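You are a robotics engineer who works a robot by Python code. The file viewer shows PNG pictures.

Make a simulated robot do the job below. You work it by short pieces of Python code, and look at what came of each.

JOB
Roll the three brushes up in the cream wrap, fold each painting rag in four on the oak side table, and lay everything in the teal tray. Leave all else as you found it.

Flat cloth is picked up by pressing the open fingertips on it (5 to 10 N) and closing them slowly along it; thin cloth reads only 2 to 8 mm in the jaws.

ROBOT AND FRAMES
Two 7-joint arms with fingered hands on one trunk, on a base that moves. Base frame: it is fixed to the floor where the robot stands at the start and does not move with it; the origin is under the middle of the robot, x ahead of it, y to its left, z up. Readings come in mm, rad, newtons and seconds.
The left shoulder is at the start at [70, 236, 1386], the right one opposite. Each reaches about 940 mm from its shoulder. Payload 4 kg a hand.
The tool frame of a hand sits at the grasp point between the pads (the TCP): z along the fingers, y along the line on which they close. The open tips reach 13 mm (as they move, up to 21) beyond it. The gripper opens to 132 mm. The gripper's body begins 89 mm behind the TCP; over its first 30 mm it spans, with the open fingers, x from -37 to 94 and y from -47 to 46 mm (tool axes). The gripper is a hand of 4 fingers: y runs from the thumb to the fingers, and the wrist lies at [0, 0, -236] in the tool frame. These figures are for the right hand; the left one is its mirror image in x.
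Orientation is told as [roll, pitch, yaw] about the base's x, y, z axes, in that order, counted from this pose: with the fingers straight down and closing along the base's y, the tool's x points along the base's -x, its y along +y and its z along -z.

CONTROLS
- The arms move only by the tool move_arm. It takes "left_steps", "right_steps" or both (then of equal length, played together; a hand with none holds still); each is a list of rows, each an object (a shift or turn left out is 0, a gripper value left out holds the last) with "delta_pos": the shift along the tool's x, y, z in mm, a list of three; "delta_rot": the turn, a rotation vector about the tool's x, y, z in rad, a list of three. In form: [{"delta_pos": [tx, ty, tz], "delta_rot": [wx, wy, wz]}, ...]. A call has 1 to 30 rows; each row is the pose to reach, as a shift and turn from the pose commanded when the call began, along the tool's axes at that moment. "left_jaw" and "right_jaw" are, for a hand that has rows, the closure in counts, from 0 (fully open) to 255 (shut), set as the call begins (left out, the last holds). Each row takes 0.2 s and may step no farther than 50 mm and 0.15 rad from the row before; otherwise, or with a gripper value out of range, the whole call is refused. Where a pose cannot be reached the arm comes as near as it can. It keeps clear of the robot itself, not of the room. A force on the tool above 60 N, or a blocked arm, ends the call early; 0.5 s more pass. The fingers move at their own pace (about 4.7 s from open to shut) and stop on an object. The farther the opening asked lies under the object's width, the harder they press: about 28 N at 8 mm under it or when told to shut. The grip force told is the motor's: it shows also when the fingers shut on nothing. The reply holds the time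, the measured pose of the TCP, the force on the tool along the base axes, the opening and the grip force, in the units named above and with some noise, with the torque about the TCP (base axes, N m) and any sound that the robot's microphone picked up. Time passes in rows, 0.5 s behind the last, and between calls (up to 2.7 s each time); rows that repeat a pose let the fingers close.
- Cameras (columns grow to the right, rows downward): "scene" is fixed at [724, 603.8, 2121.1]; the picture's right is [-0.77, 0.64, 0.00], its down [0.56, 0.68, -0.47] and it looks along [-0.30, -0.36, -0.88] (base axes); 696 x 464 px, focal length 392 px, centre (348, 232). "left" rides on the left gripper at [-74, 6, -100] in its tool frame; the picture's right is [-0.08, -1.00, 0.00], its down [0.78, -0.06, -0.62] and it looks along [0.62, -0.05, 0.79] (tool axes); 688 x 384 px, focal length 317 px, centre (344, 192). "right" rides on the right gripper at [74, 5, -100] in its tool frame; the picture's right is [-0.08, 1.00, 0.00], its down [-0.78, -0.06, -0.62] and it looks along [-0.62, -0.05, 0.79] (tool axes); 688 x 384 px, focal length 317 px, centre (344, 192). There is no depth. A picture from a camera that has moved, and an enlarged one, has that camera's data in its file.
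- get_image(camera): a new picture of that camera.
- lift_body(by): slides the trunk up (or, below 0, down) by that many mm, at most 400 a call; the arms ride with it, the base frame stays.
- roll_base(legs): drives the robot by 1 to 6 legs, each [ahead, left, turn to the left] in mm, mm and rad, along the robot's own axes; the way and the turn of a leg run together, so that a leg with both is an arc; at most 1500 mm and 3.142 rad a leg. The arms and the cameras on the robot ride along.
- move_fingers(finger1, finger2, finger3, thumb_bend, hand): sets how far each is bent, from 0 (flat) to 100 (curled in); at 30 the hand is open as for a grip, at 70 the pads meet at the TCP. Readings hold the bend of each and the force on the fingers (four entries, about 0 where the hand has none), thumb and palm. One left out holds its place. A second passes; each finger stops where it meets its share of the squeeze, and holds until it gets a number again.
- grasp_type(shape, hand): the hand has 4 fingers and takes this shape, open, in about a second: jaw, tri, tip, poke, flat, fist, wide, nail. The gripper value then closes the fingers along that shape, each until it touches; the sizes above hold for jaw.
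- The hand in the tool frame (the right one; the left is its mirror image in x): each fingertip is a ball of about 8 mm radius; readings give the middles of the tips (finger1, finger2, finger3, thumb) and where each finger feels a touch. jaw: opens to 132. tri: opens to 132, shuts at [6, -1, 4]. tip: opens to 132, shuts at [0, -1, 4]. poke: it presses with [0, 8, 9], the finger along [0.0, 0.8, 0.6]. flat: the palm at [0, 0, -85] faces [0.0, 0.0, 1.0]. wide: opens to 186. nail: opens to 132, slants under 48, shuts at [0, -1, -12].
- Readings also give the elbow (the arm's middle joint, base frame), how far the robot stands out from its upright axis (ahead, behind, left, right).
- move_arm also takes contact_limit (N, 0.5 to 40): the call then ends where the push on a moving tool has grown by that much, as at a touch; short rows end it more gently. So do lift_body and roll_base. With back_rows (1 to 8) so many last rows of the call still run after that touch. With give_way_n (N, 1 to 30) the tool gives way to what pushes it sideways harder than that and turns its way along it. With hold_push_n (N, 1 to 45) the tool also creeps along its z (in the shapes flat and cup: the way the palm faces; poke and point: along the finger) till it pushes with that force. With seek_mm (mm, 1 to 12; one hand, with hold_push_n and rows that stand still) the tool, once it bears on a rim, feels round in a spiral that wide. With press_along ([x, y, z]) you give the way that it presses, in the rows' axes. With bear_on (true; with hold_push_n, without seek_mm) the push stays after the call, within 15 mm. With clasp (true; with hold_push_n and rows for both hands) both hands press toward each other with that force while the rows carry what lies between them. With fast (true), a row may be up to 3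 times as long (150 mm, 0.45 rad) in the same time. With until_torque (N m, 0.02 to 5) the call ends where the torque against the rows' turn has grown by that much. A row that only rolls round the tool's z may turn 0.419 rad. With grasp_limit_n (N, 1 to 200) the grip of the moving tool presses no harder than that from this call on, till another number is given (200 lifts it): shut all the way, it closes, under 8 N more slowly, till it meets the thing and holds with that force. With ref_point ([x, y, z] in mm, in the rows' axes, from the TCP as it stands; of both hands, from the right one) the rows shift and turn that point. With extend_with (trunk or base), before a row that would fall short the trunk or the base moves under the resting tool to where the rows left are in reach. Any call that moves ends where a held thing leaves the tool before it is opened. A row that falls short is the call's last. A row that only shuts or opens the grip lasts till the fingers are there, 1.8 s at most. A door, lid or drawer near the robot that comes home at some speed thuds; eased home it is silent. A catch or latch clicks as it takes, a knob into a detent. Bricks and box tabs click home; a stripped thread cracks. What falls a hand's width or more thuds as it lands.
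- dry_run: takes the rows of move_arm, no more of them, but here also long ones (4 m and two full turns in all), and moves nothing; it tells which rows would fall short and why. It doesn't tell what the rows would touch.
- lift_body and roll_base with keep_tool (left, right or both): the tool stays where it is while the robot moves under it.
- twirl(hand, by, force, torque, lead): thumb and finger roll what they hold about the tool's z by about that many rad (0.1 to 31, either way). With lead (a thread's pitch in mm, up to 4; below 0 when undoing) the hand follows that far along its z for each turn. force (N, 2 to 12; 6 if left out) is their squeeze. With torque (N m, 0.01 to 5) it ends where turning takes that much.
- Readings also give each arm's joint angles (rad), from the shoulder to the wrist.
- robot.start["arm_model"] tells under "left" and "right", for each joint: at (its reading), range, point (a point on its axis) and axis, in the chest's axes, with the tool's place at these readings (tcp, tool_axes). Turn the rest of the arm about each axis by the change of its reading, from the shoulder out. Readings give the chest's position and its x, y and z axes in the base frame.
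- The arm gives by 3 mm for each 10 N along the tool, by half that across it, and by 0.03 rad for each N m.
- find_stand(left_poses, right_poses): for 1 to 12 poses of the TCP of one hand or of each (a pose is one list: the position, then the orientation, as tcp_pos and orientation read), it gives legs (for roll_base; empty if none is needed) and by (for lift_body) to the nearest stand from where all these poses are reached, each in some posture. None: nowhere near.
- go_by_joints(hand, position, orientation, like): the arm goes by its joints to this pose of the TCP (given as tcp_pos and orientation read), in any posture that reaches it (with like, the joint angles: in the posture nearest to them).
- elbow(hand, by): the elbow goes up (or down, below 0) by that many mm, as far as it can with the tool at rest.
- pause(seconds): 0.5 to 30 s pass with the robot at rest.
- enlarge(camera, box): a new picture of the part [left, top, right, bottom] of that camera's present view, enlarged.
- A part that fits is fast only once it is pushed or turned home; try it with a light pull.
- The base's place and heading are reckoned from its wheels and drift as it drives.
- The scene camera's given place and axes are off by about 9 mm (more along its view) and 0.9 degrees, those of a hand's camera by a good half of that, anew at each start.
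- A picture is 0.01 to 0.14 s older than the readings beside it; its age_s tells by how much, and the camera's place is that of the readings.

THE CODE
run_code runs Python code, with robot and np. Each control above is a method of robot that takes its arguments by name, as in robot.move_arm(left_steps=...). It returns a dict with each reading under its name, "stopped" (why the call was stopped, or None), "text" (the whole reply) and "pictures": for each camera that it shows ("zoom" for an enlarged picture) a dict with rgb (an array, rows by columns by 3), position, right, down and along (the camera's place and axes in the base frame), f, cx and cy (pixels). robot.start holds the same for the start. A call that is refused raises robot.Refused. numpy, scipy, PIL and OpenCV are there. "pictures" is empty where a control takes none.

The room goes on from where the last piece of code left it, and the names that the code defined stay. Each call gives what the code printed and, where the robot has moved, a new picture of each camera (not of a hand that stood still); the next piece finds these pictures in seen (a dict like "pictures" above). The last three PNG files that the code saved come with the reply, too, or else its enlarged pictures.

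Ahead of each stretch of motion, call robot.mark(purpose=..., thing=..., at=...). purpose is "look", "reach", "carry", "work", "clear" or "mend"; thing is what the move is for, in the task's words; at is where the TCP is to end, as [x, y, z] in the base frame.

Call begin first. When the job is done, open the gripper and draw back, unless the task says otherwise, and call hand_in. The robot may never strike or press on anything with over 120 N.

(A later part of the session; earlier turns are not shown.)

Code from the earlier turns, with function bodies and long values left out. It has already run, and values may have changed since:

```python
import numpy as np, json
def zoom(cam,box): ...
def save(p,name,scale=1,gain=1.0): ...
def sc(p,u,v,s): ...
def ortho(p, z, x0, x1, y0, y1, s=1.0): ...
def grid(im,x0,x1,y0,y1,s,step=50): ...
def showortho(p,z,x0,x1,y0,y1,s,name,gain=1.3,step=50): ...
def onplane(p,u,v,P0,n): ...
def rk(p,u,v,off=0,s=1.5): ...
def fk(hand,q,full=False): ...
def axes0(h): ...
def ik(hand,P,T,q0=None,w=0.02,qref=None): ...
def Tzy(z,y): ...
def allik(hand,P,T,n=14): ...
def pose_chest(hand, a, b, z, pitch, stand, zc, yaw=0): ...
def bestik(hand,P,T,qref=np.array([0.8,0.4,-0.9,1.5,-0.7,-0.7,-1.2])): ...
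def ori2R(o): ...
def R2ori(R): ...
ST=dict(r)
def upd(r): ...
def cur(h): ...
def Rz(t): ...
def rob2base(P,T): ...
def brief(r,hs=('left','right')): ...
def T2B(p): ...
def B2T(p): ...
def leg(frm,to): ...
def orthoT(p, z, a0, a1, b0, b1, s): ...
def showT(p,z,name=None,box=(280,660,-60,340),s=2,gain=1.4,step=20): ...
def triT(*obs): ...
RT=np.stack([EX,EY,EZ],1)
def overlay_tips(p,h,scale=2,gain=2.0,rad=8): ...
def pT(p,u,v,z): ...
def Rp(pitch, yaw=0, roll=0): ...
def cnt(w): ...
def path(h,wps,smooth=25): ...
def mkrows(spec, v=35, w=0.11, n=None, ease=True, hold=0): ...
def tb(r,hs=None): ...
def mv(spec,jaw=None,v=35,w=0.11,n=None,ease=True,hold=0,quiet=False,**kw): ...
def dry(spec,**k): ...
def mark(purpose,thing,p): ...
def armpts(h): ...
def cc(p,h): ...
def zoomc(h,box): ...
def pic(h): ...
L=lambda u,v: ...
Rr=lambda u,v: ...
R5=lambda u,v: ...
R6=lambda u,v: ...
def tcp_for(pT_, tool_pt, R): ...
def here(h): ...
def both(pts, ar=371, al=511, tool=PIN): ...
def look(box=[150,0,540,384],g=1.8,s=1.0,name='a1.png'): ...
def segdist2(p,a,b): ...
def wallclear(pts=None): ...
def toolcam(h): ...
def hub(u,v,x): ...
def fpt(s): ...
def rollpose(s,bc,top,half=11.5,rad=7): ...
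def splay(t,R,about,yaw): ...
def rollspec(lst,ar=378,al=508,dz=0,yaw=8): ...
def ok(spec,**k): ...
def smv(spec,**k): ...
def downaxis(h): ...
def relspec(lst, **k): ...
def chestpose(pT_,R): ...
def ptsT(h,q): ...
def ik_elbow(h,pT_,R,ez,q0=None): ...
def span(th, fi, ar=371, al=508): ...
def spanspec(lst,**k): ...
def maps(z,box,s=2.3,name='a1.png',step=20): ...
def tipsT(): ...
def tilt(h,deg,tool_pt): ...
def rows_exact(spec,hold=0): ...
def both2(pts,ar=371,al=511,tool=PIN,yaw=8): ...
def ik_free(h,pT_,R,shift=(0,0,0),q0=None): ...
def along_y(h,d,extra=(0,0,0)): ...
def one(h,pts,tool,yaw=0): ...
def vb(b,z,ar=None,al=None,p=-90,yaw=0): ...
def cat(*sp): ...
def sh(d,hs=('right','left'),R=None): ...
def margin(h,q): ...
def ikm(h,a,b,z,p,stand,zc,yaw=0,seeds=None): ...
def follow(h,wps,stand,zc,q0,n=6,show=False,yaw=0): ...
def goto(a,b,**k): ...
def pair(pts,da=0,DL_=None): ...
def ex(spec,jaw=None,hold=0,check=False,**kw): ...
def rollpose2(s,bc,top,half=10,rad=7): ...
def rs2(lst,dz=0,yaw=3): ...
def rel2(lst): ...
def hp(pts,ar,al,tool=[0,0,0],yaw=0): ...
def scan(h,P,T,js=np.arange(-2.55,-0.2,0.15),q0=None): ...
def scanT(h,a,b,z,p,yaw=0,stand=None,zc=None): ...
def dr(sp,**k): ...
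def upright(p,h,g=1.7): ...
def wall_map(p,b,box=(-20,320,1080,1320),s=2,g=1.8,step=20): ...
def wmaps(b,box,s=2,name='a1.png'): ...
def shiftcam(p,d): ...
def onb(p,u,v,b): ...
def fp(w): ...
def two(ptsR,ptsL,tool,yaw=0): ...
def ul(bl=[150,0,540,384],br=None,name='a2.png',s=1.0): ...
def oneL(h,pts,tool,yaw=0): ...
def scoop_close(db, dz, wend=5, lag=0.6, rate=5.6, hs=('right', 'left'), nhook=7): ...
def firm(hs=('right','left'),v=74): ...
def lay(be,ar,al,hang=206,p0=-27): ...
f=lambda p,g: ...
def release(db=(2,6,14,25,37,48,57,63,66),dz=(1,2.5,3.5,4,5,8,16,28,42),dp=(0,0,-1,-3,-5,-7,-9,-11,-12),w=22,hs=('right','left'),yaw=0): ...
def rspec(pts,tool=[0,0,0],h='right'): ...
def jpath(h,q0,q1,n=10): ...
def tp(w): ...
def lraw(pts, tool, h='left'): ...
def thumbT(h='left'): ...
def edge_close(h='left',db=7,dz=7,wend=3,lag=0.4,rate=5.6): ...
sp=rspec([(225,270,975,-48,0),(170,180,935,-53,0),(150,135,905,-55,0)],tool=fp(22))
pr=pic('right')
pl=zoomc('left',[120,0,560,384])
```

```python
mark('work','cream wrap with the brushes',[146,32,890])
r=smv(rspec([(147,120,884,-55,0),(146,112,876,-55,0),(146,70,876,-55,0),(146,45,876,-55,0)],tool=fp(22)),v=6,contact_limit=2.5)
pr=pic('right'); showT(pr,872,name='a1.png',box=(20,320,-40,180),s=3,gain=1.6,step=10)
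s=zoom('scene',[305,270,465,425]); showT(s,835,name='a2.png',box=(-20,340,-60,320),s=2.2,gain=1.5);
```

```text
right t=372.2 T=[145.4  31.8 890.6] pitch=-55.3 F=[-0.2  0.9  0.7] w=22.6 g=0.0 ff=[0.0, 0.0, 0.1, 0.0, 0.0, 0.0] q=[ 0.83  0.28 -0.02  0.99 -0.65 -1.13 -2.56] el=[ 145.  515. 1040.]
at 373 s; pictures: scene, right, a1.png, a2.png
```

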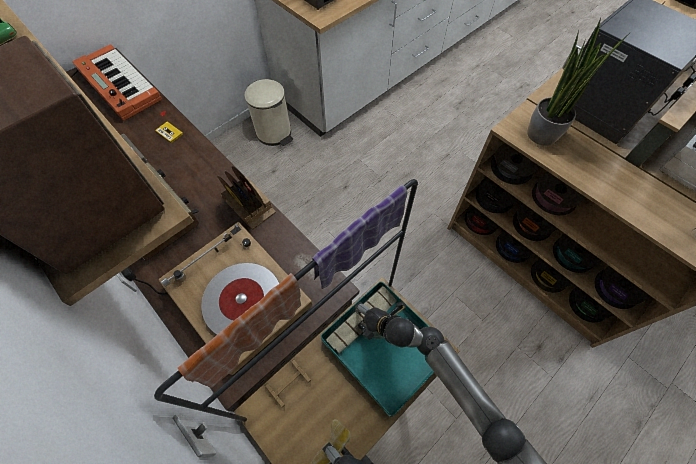

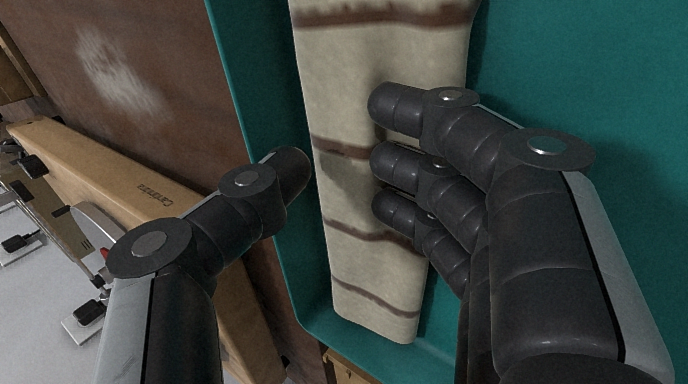

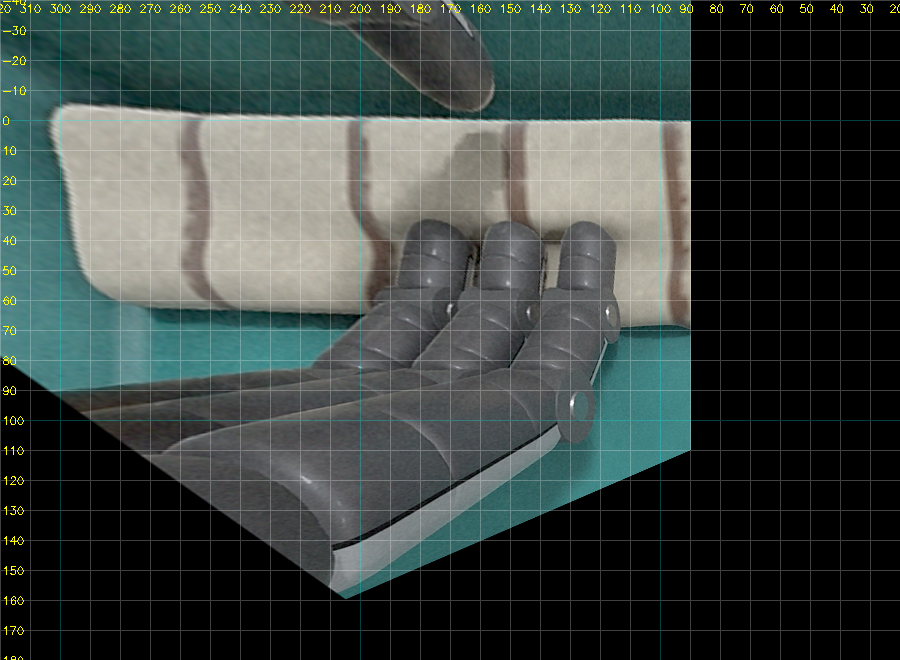

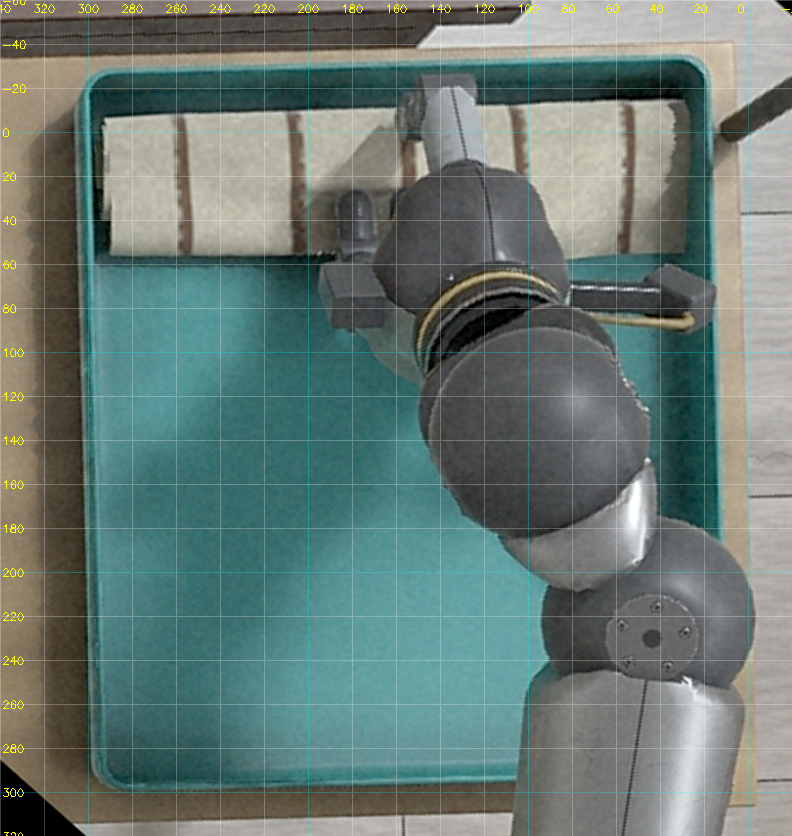

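```python
mark('mend','cream wrap with the brushes',[146,75,915])
r=smv(rspec([(146,46,892,-55,0),(146,88,900,-55,0)],tool=fp(22)),v=10)
pr=pic('right'); showT(pr,872,name='a1.png',box=(60,320,-40,140),s=3.5,gain=1.6,step=10)
zr=zoomc('right',[260,190,470,340]); save(zr,'a2.png',scale=1.5,gain=1.7)
s=zoom('scene',[315,280,400,370]); showT(s,840,name='a3.png',box=(0,320,-40,120),s=3.5,gain=1.6,step=10);
```

```text
right t=374.6 T=[146.6  73.9 913.9] pitch=-55.0 F=[-0.8  0.2  0.4] w=21.8 g=0.1 ff=[0.0, 0.1, 0.0, 0.0, 0.0, 0.0] q=[ 0.72  0.25  0.13  1.24 -0.84 -1.29 -2.45] el=[ 152.  538. 1010.]
at 375 s; pictures: scene, right, a1.png, a2.png, a3.png
```

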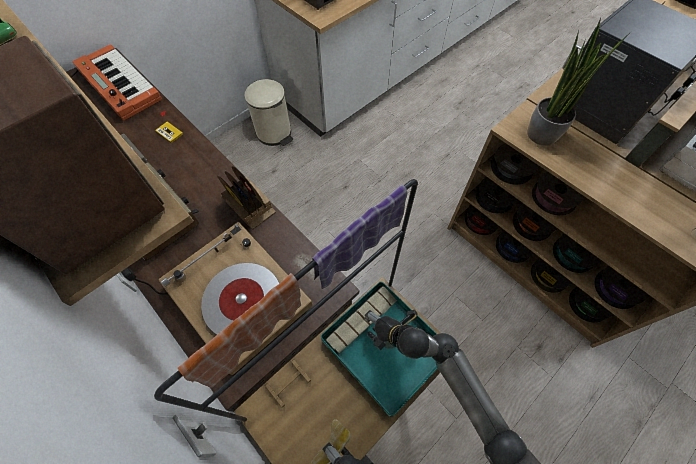

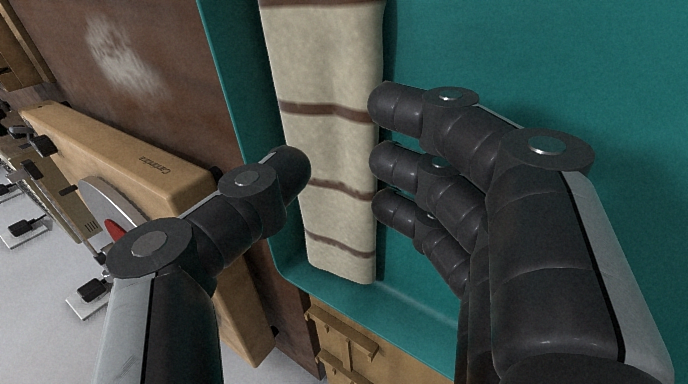

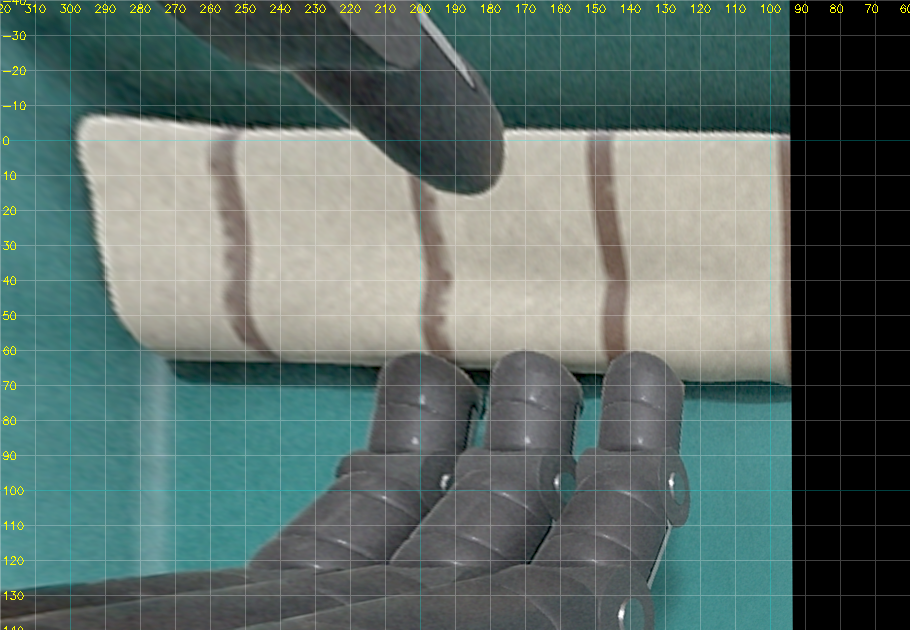

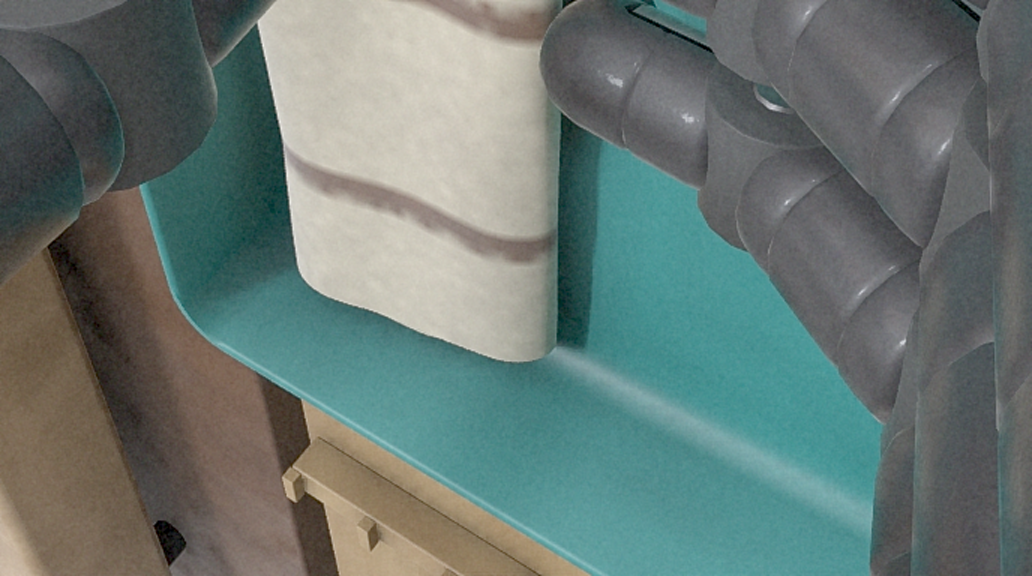

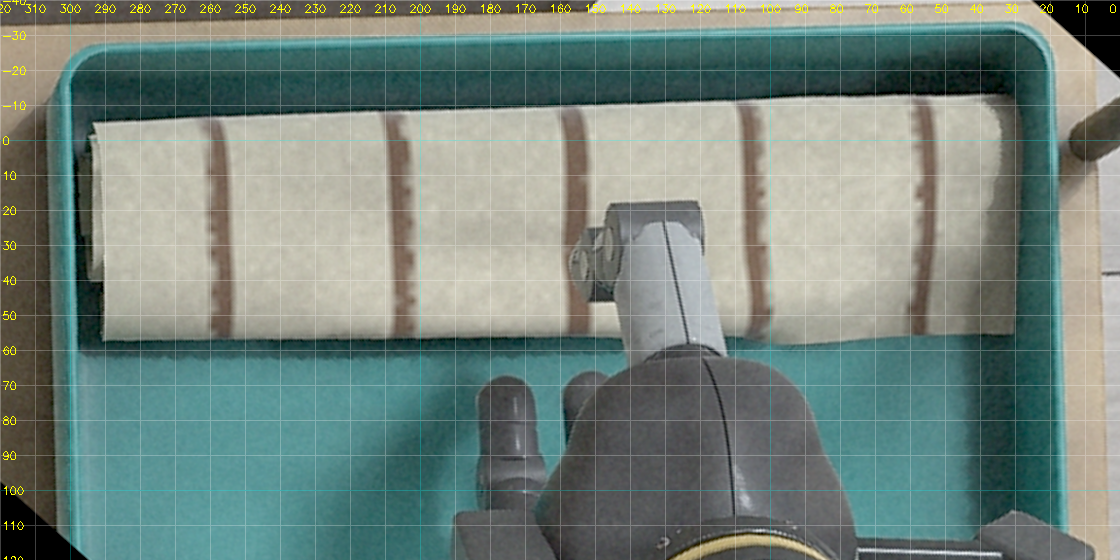

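```python
mark('mend','cream wrap with the brushes',[88,80,900])
r=smv(rspec([(88,96,888,-60,0)],tool=fp(22)),v=16)
pr=pic('right'); showT(pr,870,name='a1.png',box=(10,300,-40,140),s=3.5,gain=1.6,step=10)
zr=zoomc('right',[240,0,520,200]); save(zr,'a2.png',scale=1.5,gain=1.9)
```

```text
right t=376.1 T=[ 87.1  81.8 901.7] pitch=-59.6 F=[-0.2 -0.2  0.1] w=21.8 g=0.0 ff=[0.0, 0.0, 0.0, 0.0, 0.0, 0.0] q=[ 0.78  0.3   0.23  1.1  -0.92 -1.31 -2.52] el=[ 133.  528. 1029.]
at 376 s; pictures: scene, right, a1.png, a2.png
```

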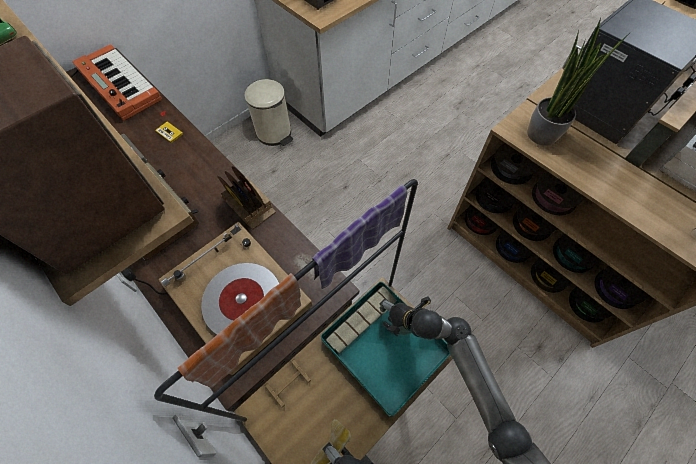

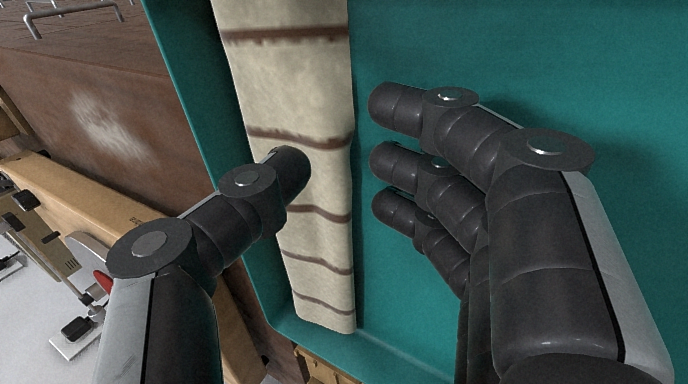

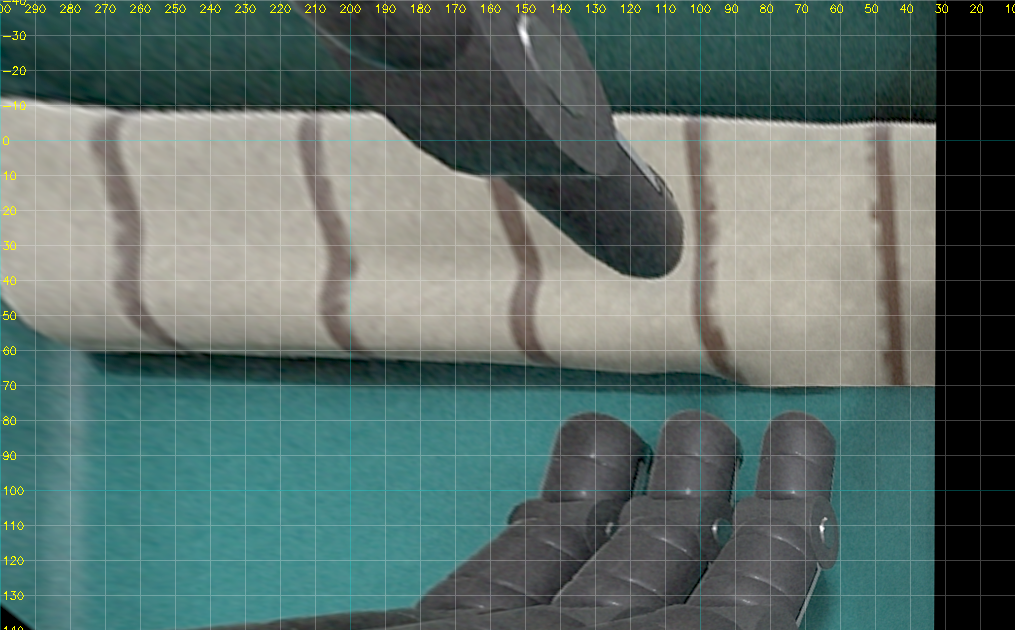

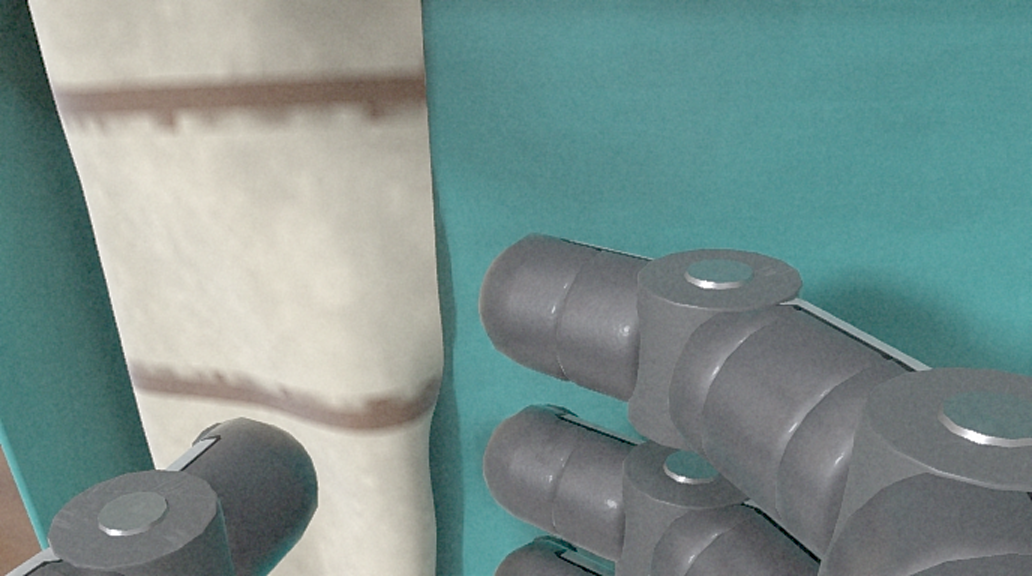

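```python
r=mv(rspec([(118,86,879,-62,0),(118,84,868,-62,0)],tool=fp(22)),v=4,contact_limit=1.0); print(tipsT())
```

```text
STOPPED: stopped in row 13 (right hand): the force on the tool changed by as much as was asked; the commanded pose now lies on the row's line, as far along as the tool got
right t=379.4 T=[118.6  69.1 883.3] pitch=-62.0 F=[-0.2  0.   0.2] w=21.8 g=0.1 ff=[0.0, 0.0, 0.0, 0.0, 0.0, 0.0] q=[ 0.82  0.28  0.12  1.01 -0.83 -1.28 -2.51] el=[ 141.  518. 1037.]
left [array([ 479.6,  251.6, 1020.7]), array([ 456.7,  250.1, 1020.8]), array([ 434. ,  249.8, 1019.4]), array([ 456.5,  236.5, 1032.7])] tq [-0.   -0.01 -0.01]
right [array([ 95.7,  83.7, 868.5]), array([118.2,  83. , 869.9]), array([141.9,  83.9, 870.7]), array([118.9,  48.6, 890.2])] tq [-0.02 -0.03  0.03]
None
at 379 s; pictures: scene, right
```

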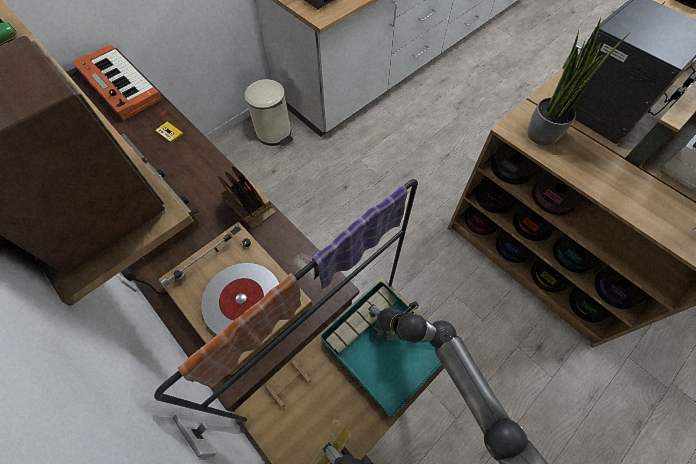

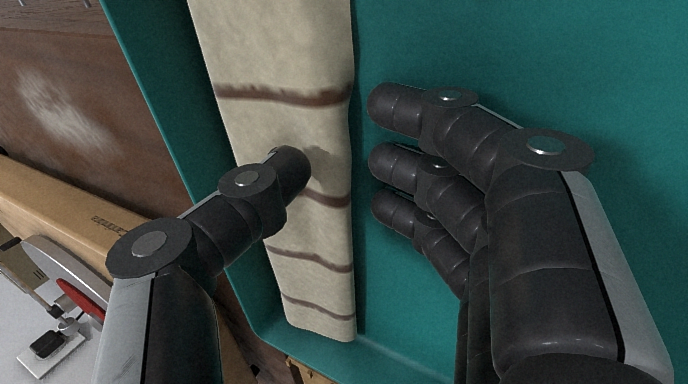

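```python
r=smv(rspec([(118,76,871,-53,0),(118,62,870.7,-53,0),(118,49,870.7,-53,0)],tool=fp(22)),v=4,w=0.06,contact_limit=2.0); print(tipsT())
pr=pic('right'); showT(pr,870,name='a1.png',box=(10,300,-40,140),s=3.5,gain=1.6,step=10)
s=zoom('scene',[315,280,400,370]); showT(s,840,name='a3.png',box=(0,320,-40,120),s=3.5,gain=1.6,step=10);
```

```text
right t=382.0 T=[117.8  37.1 885.5] pitch=-53.4 F=[-0.5  0.2  0.5] w=21.8 g=0.1 ff=[0.1, 0.2, 0.0, 0.0, 0.1, 0.1] q=[ 0.79  0.34 -0.01  1.01 -0.68 -1.07 -2.54] el=[ 127.  526. 1034.]
left [array([ 479.6,  251.7, 1020.8]), array([ 456.7,  250.1, 1020.9]), array([ 434. ,  249.8, 1019.5]), array([ 456.6,  236.6, 1032.8])] tq [ 0.03 -0.   -0.02]
right [array([ 94.7,  49.4, 868.9]), array([117.3,  48.7, 870.2]), array([141. ,  49.6, 870.7]), array([118. ,  17.7, 895.4])] tq [-0.01 -0.08  0.05]
None
at 382 s; pictures: scene, right, a1.png, a3.png
```

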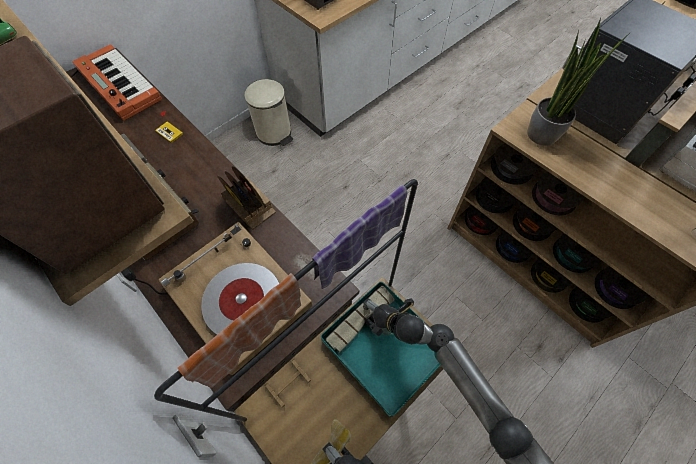

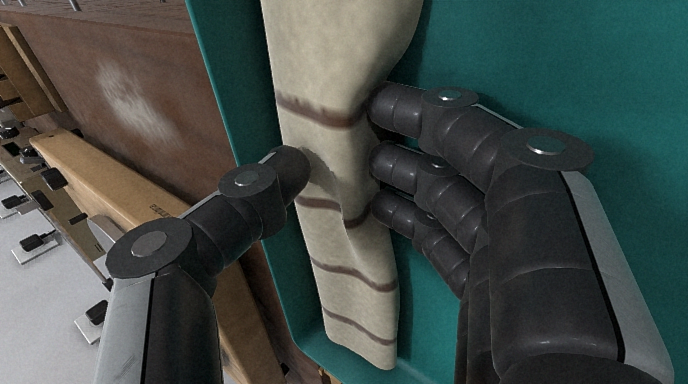

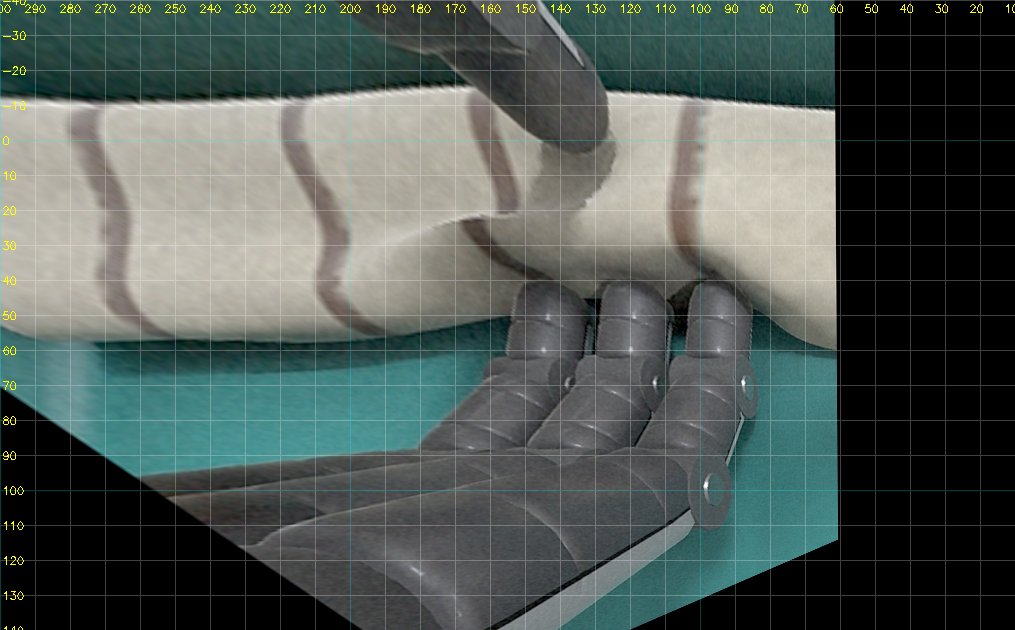

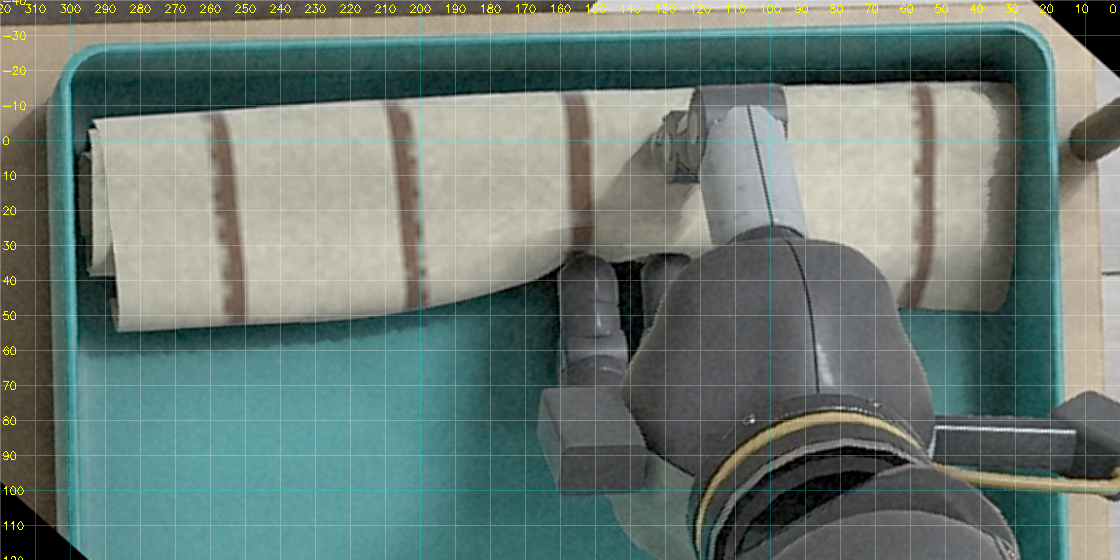

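```python
r=smv(rspec([(120,72,872,-53,0),(150,84,876,-53,0),(200,84,874,-53,0)],tool=fp(22)),v=12,w=0.06)
pr=pic('right'); showT(pr,870,name='a1.png',box=(110,300,-40,140),s=3.5,gain=1.6,step=10)
s=zoom('scene',[315,280,400,370]); showT(s,840,name='a3.png',box=(0,320,-40,120),s=3.5,gain=1.6,step=10);
save(zoom('scene',[355,278,405,320]),'a2.png',scale=1.3,gain=1.7)
```

```text
right t=384.8 T=[200.   71.1 889. ] pitch=-53.1 F=[-0.4  0.1  0.2] w=21.8 g=0.0 ff=[0.0, 0.1, 0.0, 0.0, 0.1, 0.0] q=[ 0.67  0.25 -0.05  1.28 -0.7  -1.21 -2.4 ] el=[157. 549. 996.]
at 385 s; pictures: scene, right, a1.png, a3.png, a2.png
```

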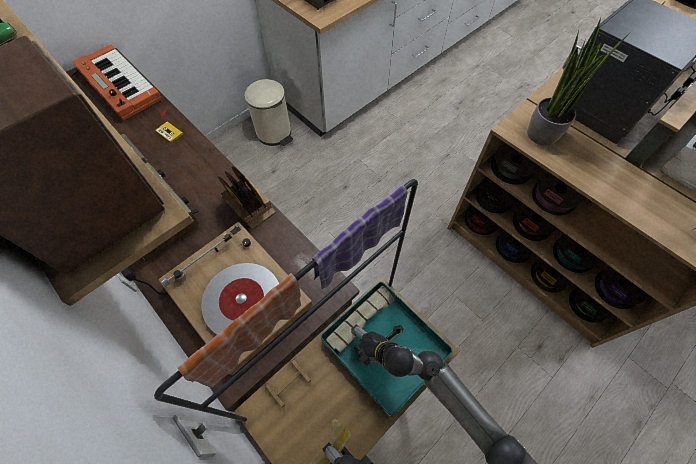

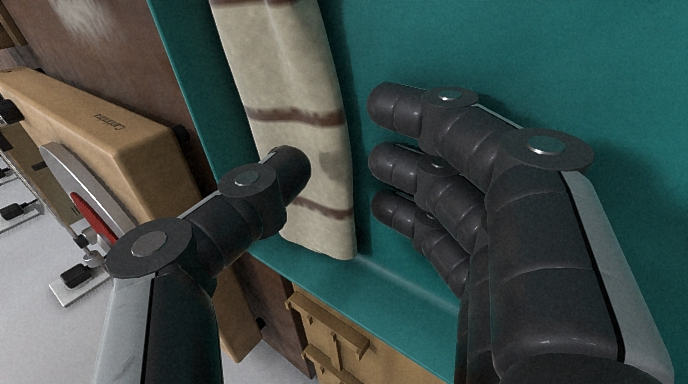

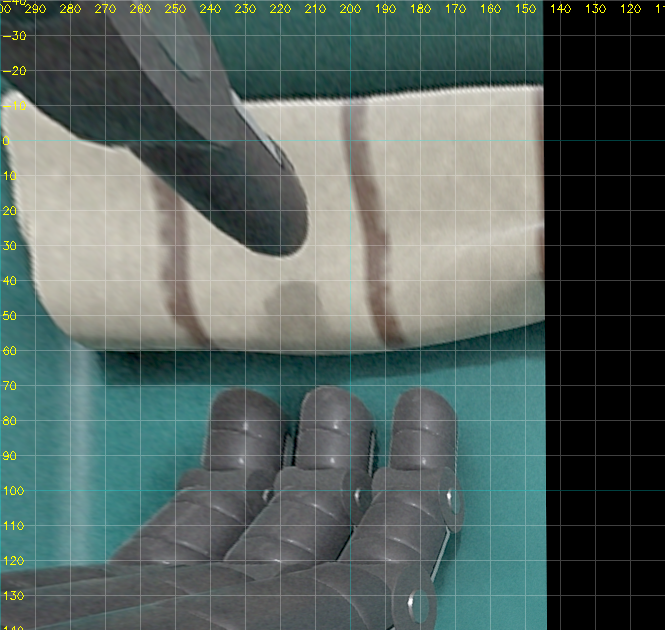

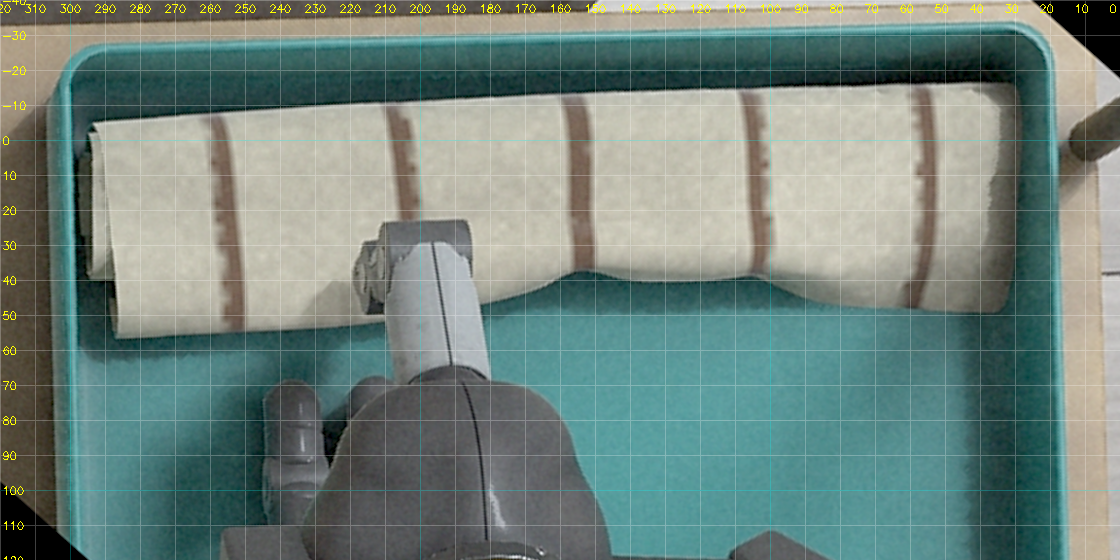

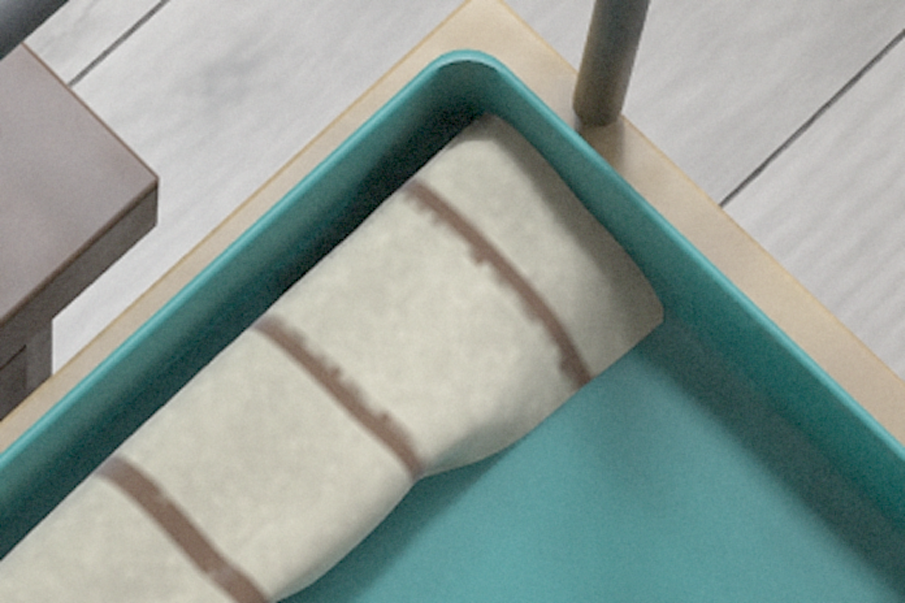

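```python
mark('mend','cream wrap with the brushes',[226,37,886])
r=smv(rspec([(226,76,871.5,-53,0),(226,62,871,-53,0),(226,48,871,-53,0)],tool=fp(22)),v=5,w=0.06,contact_limit=2.0)
mark('mend','cream wrap with the brushes',[62,34,886])
r=smv(rspec([(222,74,873,-53,0),(180,86,880,-53,0),(90,88,880,-53,0),(64,80,872,-53,0)],tool=fp(22)),v=20,w=0.06)
s=zoom('scene',[315,280,400,370]); showT(s,840,name='a2.png',box=(0,320,-40,120),s=3.5,gain=1.6,step=10);
pr=pic('right'); showT(pr,868,name='a1.png',box=(0,300,-40,140),s=3.5,gain=1.6,step=10); print(tipsT())
```

```text
right t=387.7 T=[226.   35.3 886.9] pitch=-53.0 F=[-0.4  0.7  0.9] w=21.8 g=0.1 ff=[0.0, 0.0, 0.1, 0.1, 0.0, 0.0] q=[ 0.78  0.23 -0.17  1.11 -0.56 -1.14 -2.45] el=[ 168.  523. 1021.]
right t=390.3 T=[ 64.3  67.7 886.6] pitch=-52.9 F=[-0.5 -0.2  0.4] w=21.8 g=0.1 ff=[0.1, 0.0, 0.1, 0.0, 0.1, 0.0] q=[ 0.72  0.38  0.14  1.1  -0.82 -1.08 -2.54] el=[ 107.  547. 1021.]
left [array([ 479.6,  251.7, 1020.8]), array([ 456.7,  250.1, 1020.9]), array([ 434. ,  249.8, 1019.5]), array([ 456.6,  236.6, 1032.8])] tq [ 0.04  0.01 -0.03]
right [array([ 41.2,  79.7, 869.8]), array([ 63.7,  79.2, 871.2]), array([ 87.4,  80.3, 871.8]), array([ 64.5,  48.5, 896.6])] tq [ 0.02 -0.08  0.06]
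None
at 390 s; pictures: scene, right, a2.png, a1.png
```

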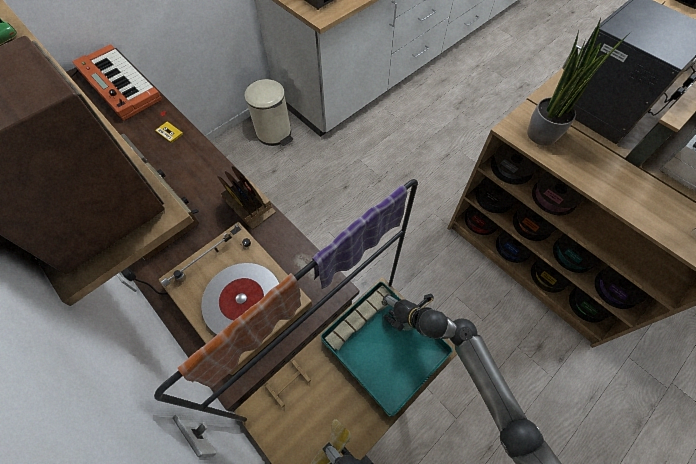

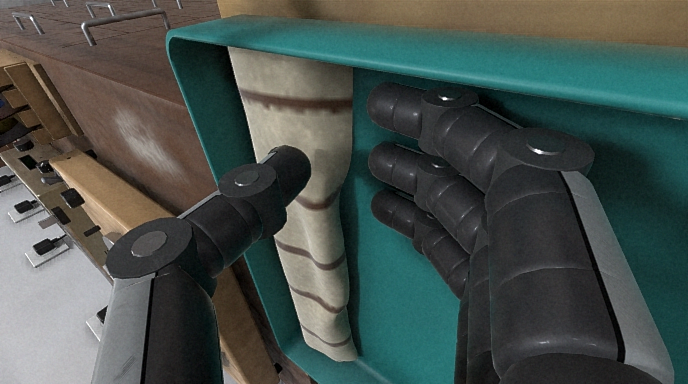

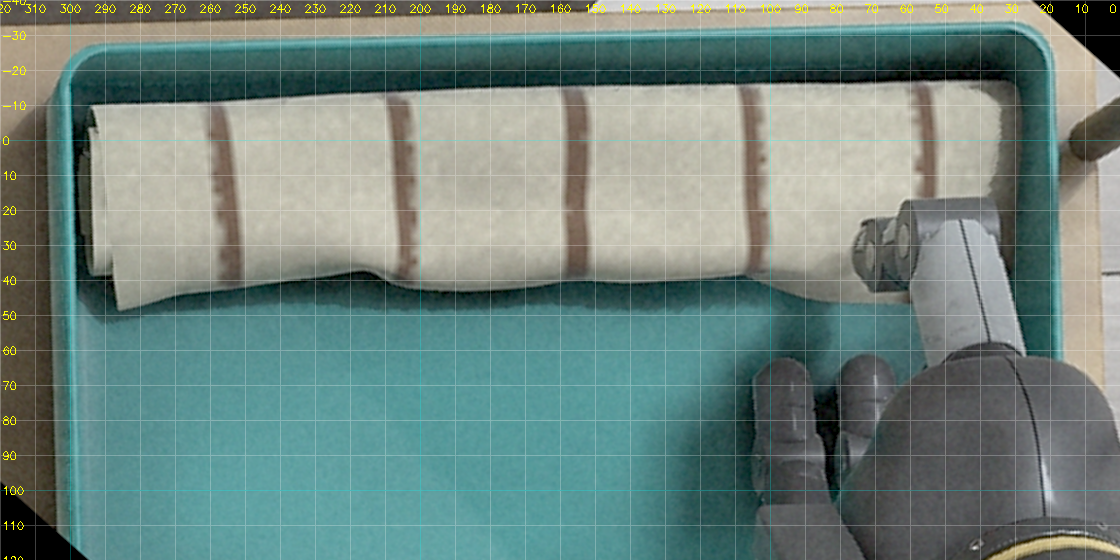

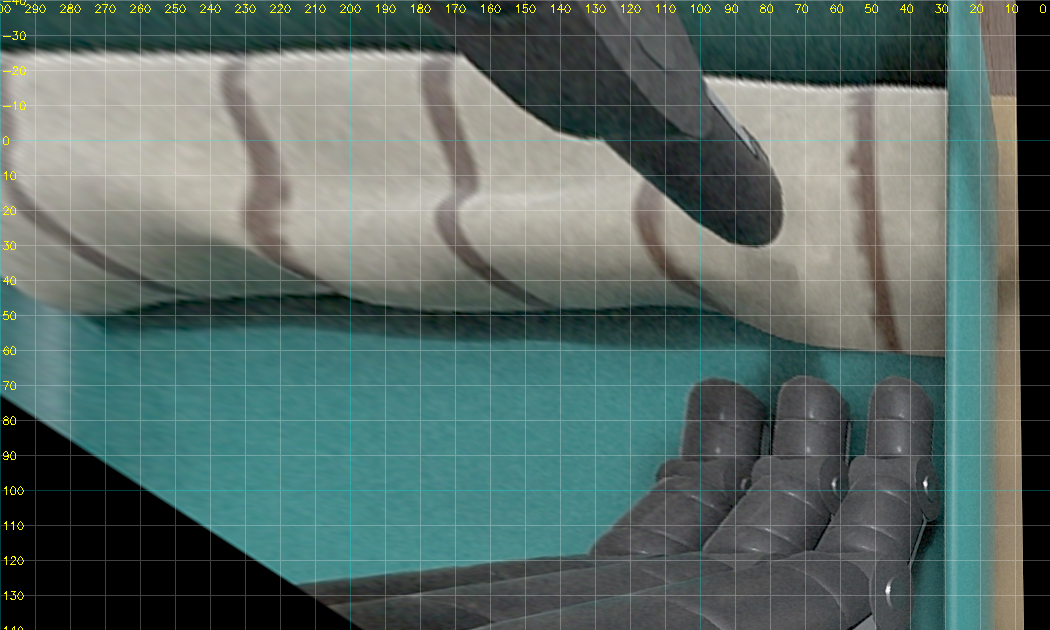

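```python
r=smv(rspec([(64,64,871.2,-53,0),(64,44,871.2,-53,0)],tool=fp(22)),v=5,w=0.06,contact_limit=2.0)
mark('clear','cream wrap with the brushes',[150,300,1010])
r=smv(rspec([(65,68,873,-53,0),(72,95,895,-52,0),(110,200,975,-46,0),(170,300,1010,-40,0)],tool=fp(22)),v=24)
s=zoom('scene',[305,270,465,425]); showT(s,838,name='a2.png',box=(-20,340,-60,320),s=2.4,gain=1.5);
save(zoom('scene',[318,278,405,365]),'a3.png',scale=1.5,gain=1.7)
```

```text
right t=392.6 T=[ 63.3  31.2 887.1] pitch=-53.0 F=[-0.5  0.7  0.5] w=21.8 g=0.1 ff=[0.0, 0.0, 0.0, 0.0, 0.0, 0.0] q=[ 0.85  0.39  0.03  0.88 -0.69 -1.   -2.62] el=[ 108.  520. 1053.]
right t=397.8 T=[ 170.   291.2 1027.8] pitch=-39.8 F=[-0.6  0.3  0.4] w=21.8 g=0.1 ff=[0.1, 0.0, 0.0, 0.0, 0.0, 0.0] q=[ 1.    1.27 -0.88  2.35 -1.24 -0.76 -0.74] el=[ -87.  659. 1190.]
at 398 s; pictures: scene, right, a2.png, a3.png
```

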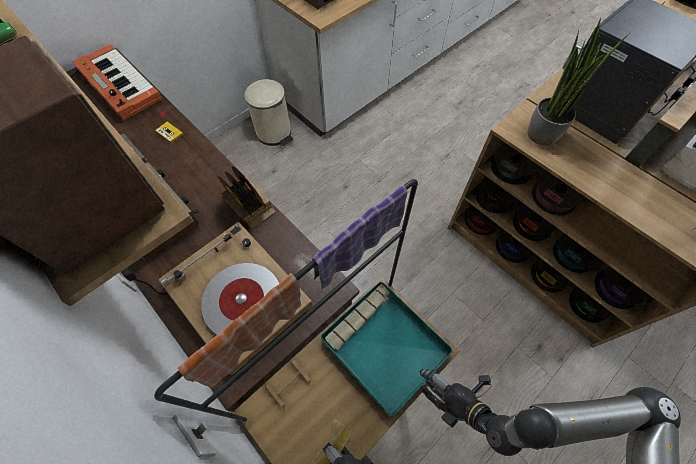

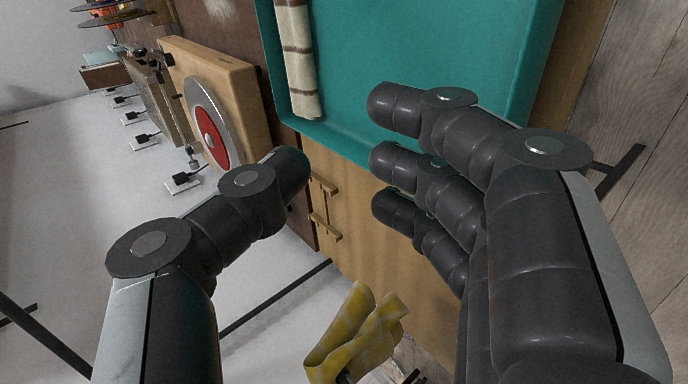

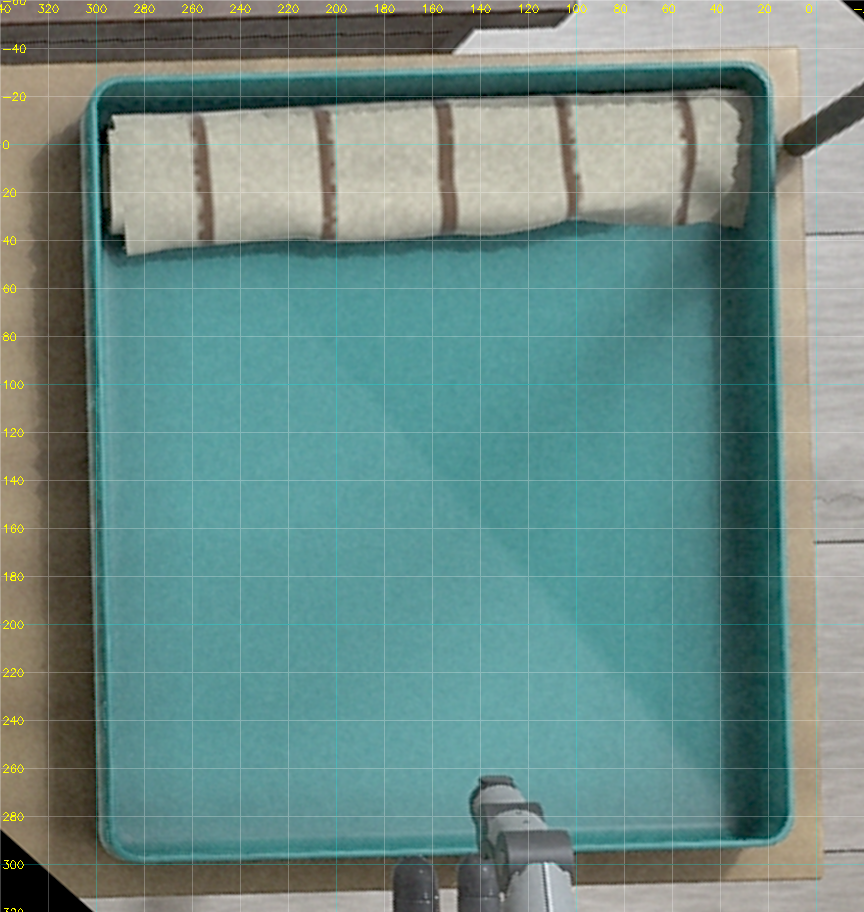

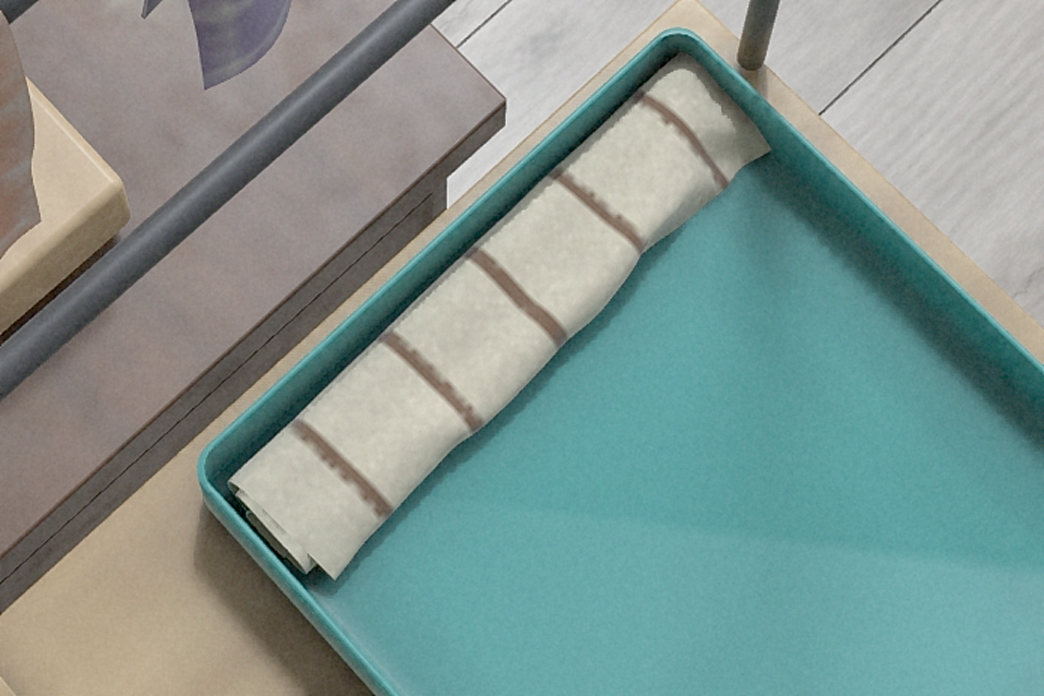

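```python
mark('carry','yellow rag',[210,160,892])
b0=B2T(ST['robot x, y, heading'][:2]+[0]); print(b0)
r=goto(165,b0[1])
pl,pr=maps(903,(-20,330,-40,320),s=1.9)
```

```text
[469.13 862.44   0.  ]
left t=400.6 T=[ 147.8  245.2 1030.1] pitch=-54.6 F=[ 0.1 -0.8 -0.5] w=15.2 g=0.1 ff=[0.1, 0.1, 0.1, 0.1, 0.0, 0.0] q=[ 2.    0.1  -1.92  1.72 -1.22 -0.24  0.01] el=[ 414.  476. 1377.]
right t=400.6 T=[-138.9  292.8 1027.3] pitch=-39.9 F=[-0.6  0.3  0. ] w=21.8 g=0.1 ff=[0.0, 0.0, 0.1, 0.0, 0.0, 0.0] q=[ 1.    1.27 -0.88  2.35 -1.24 -0.75 -0.74] el=[-392.  661. 1190.]
base [163.4 861.2   0. ] -1.512
at 401 s; pictures: scene, right, left, a1.png
```

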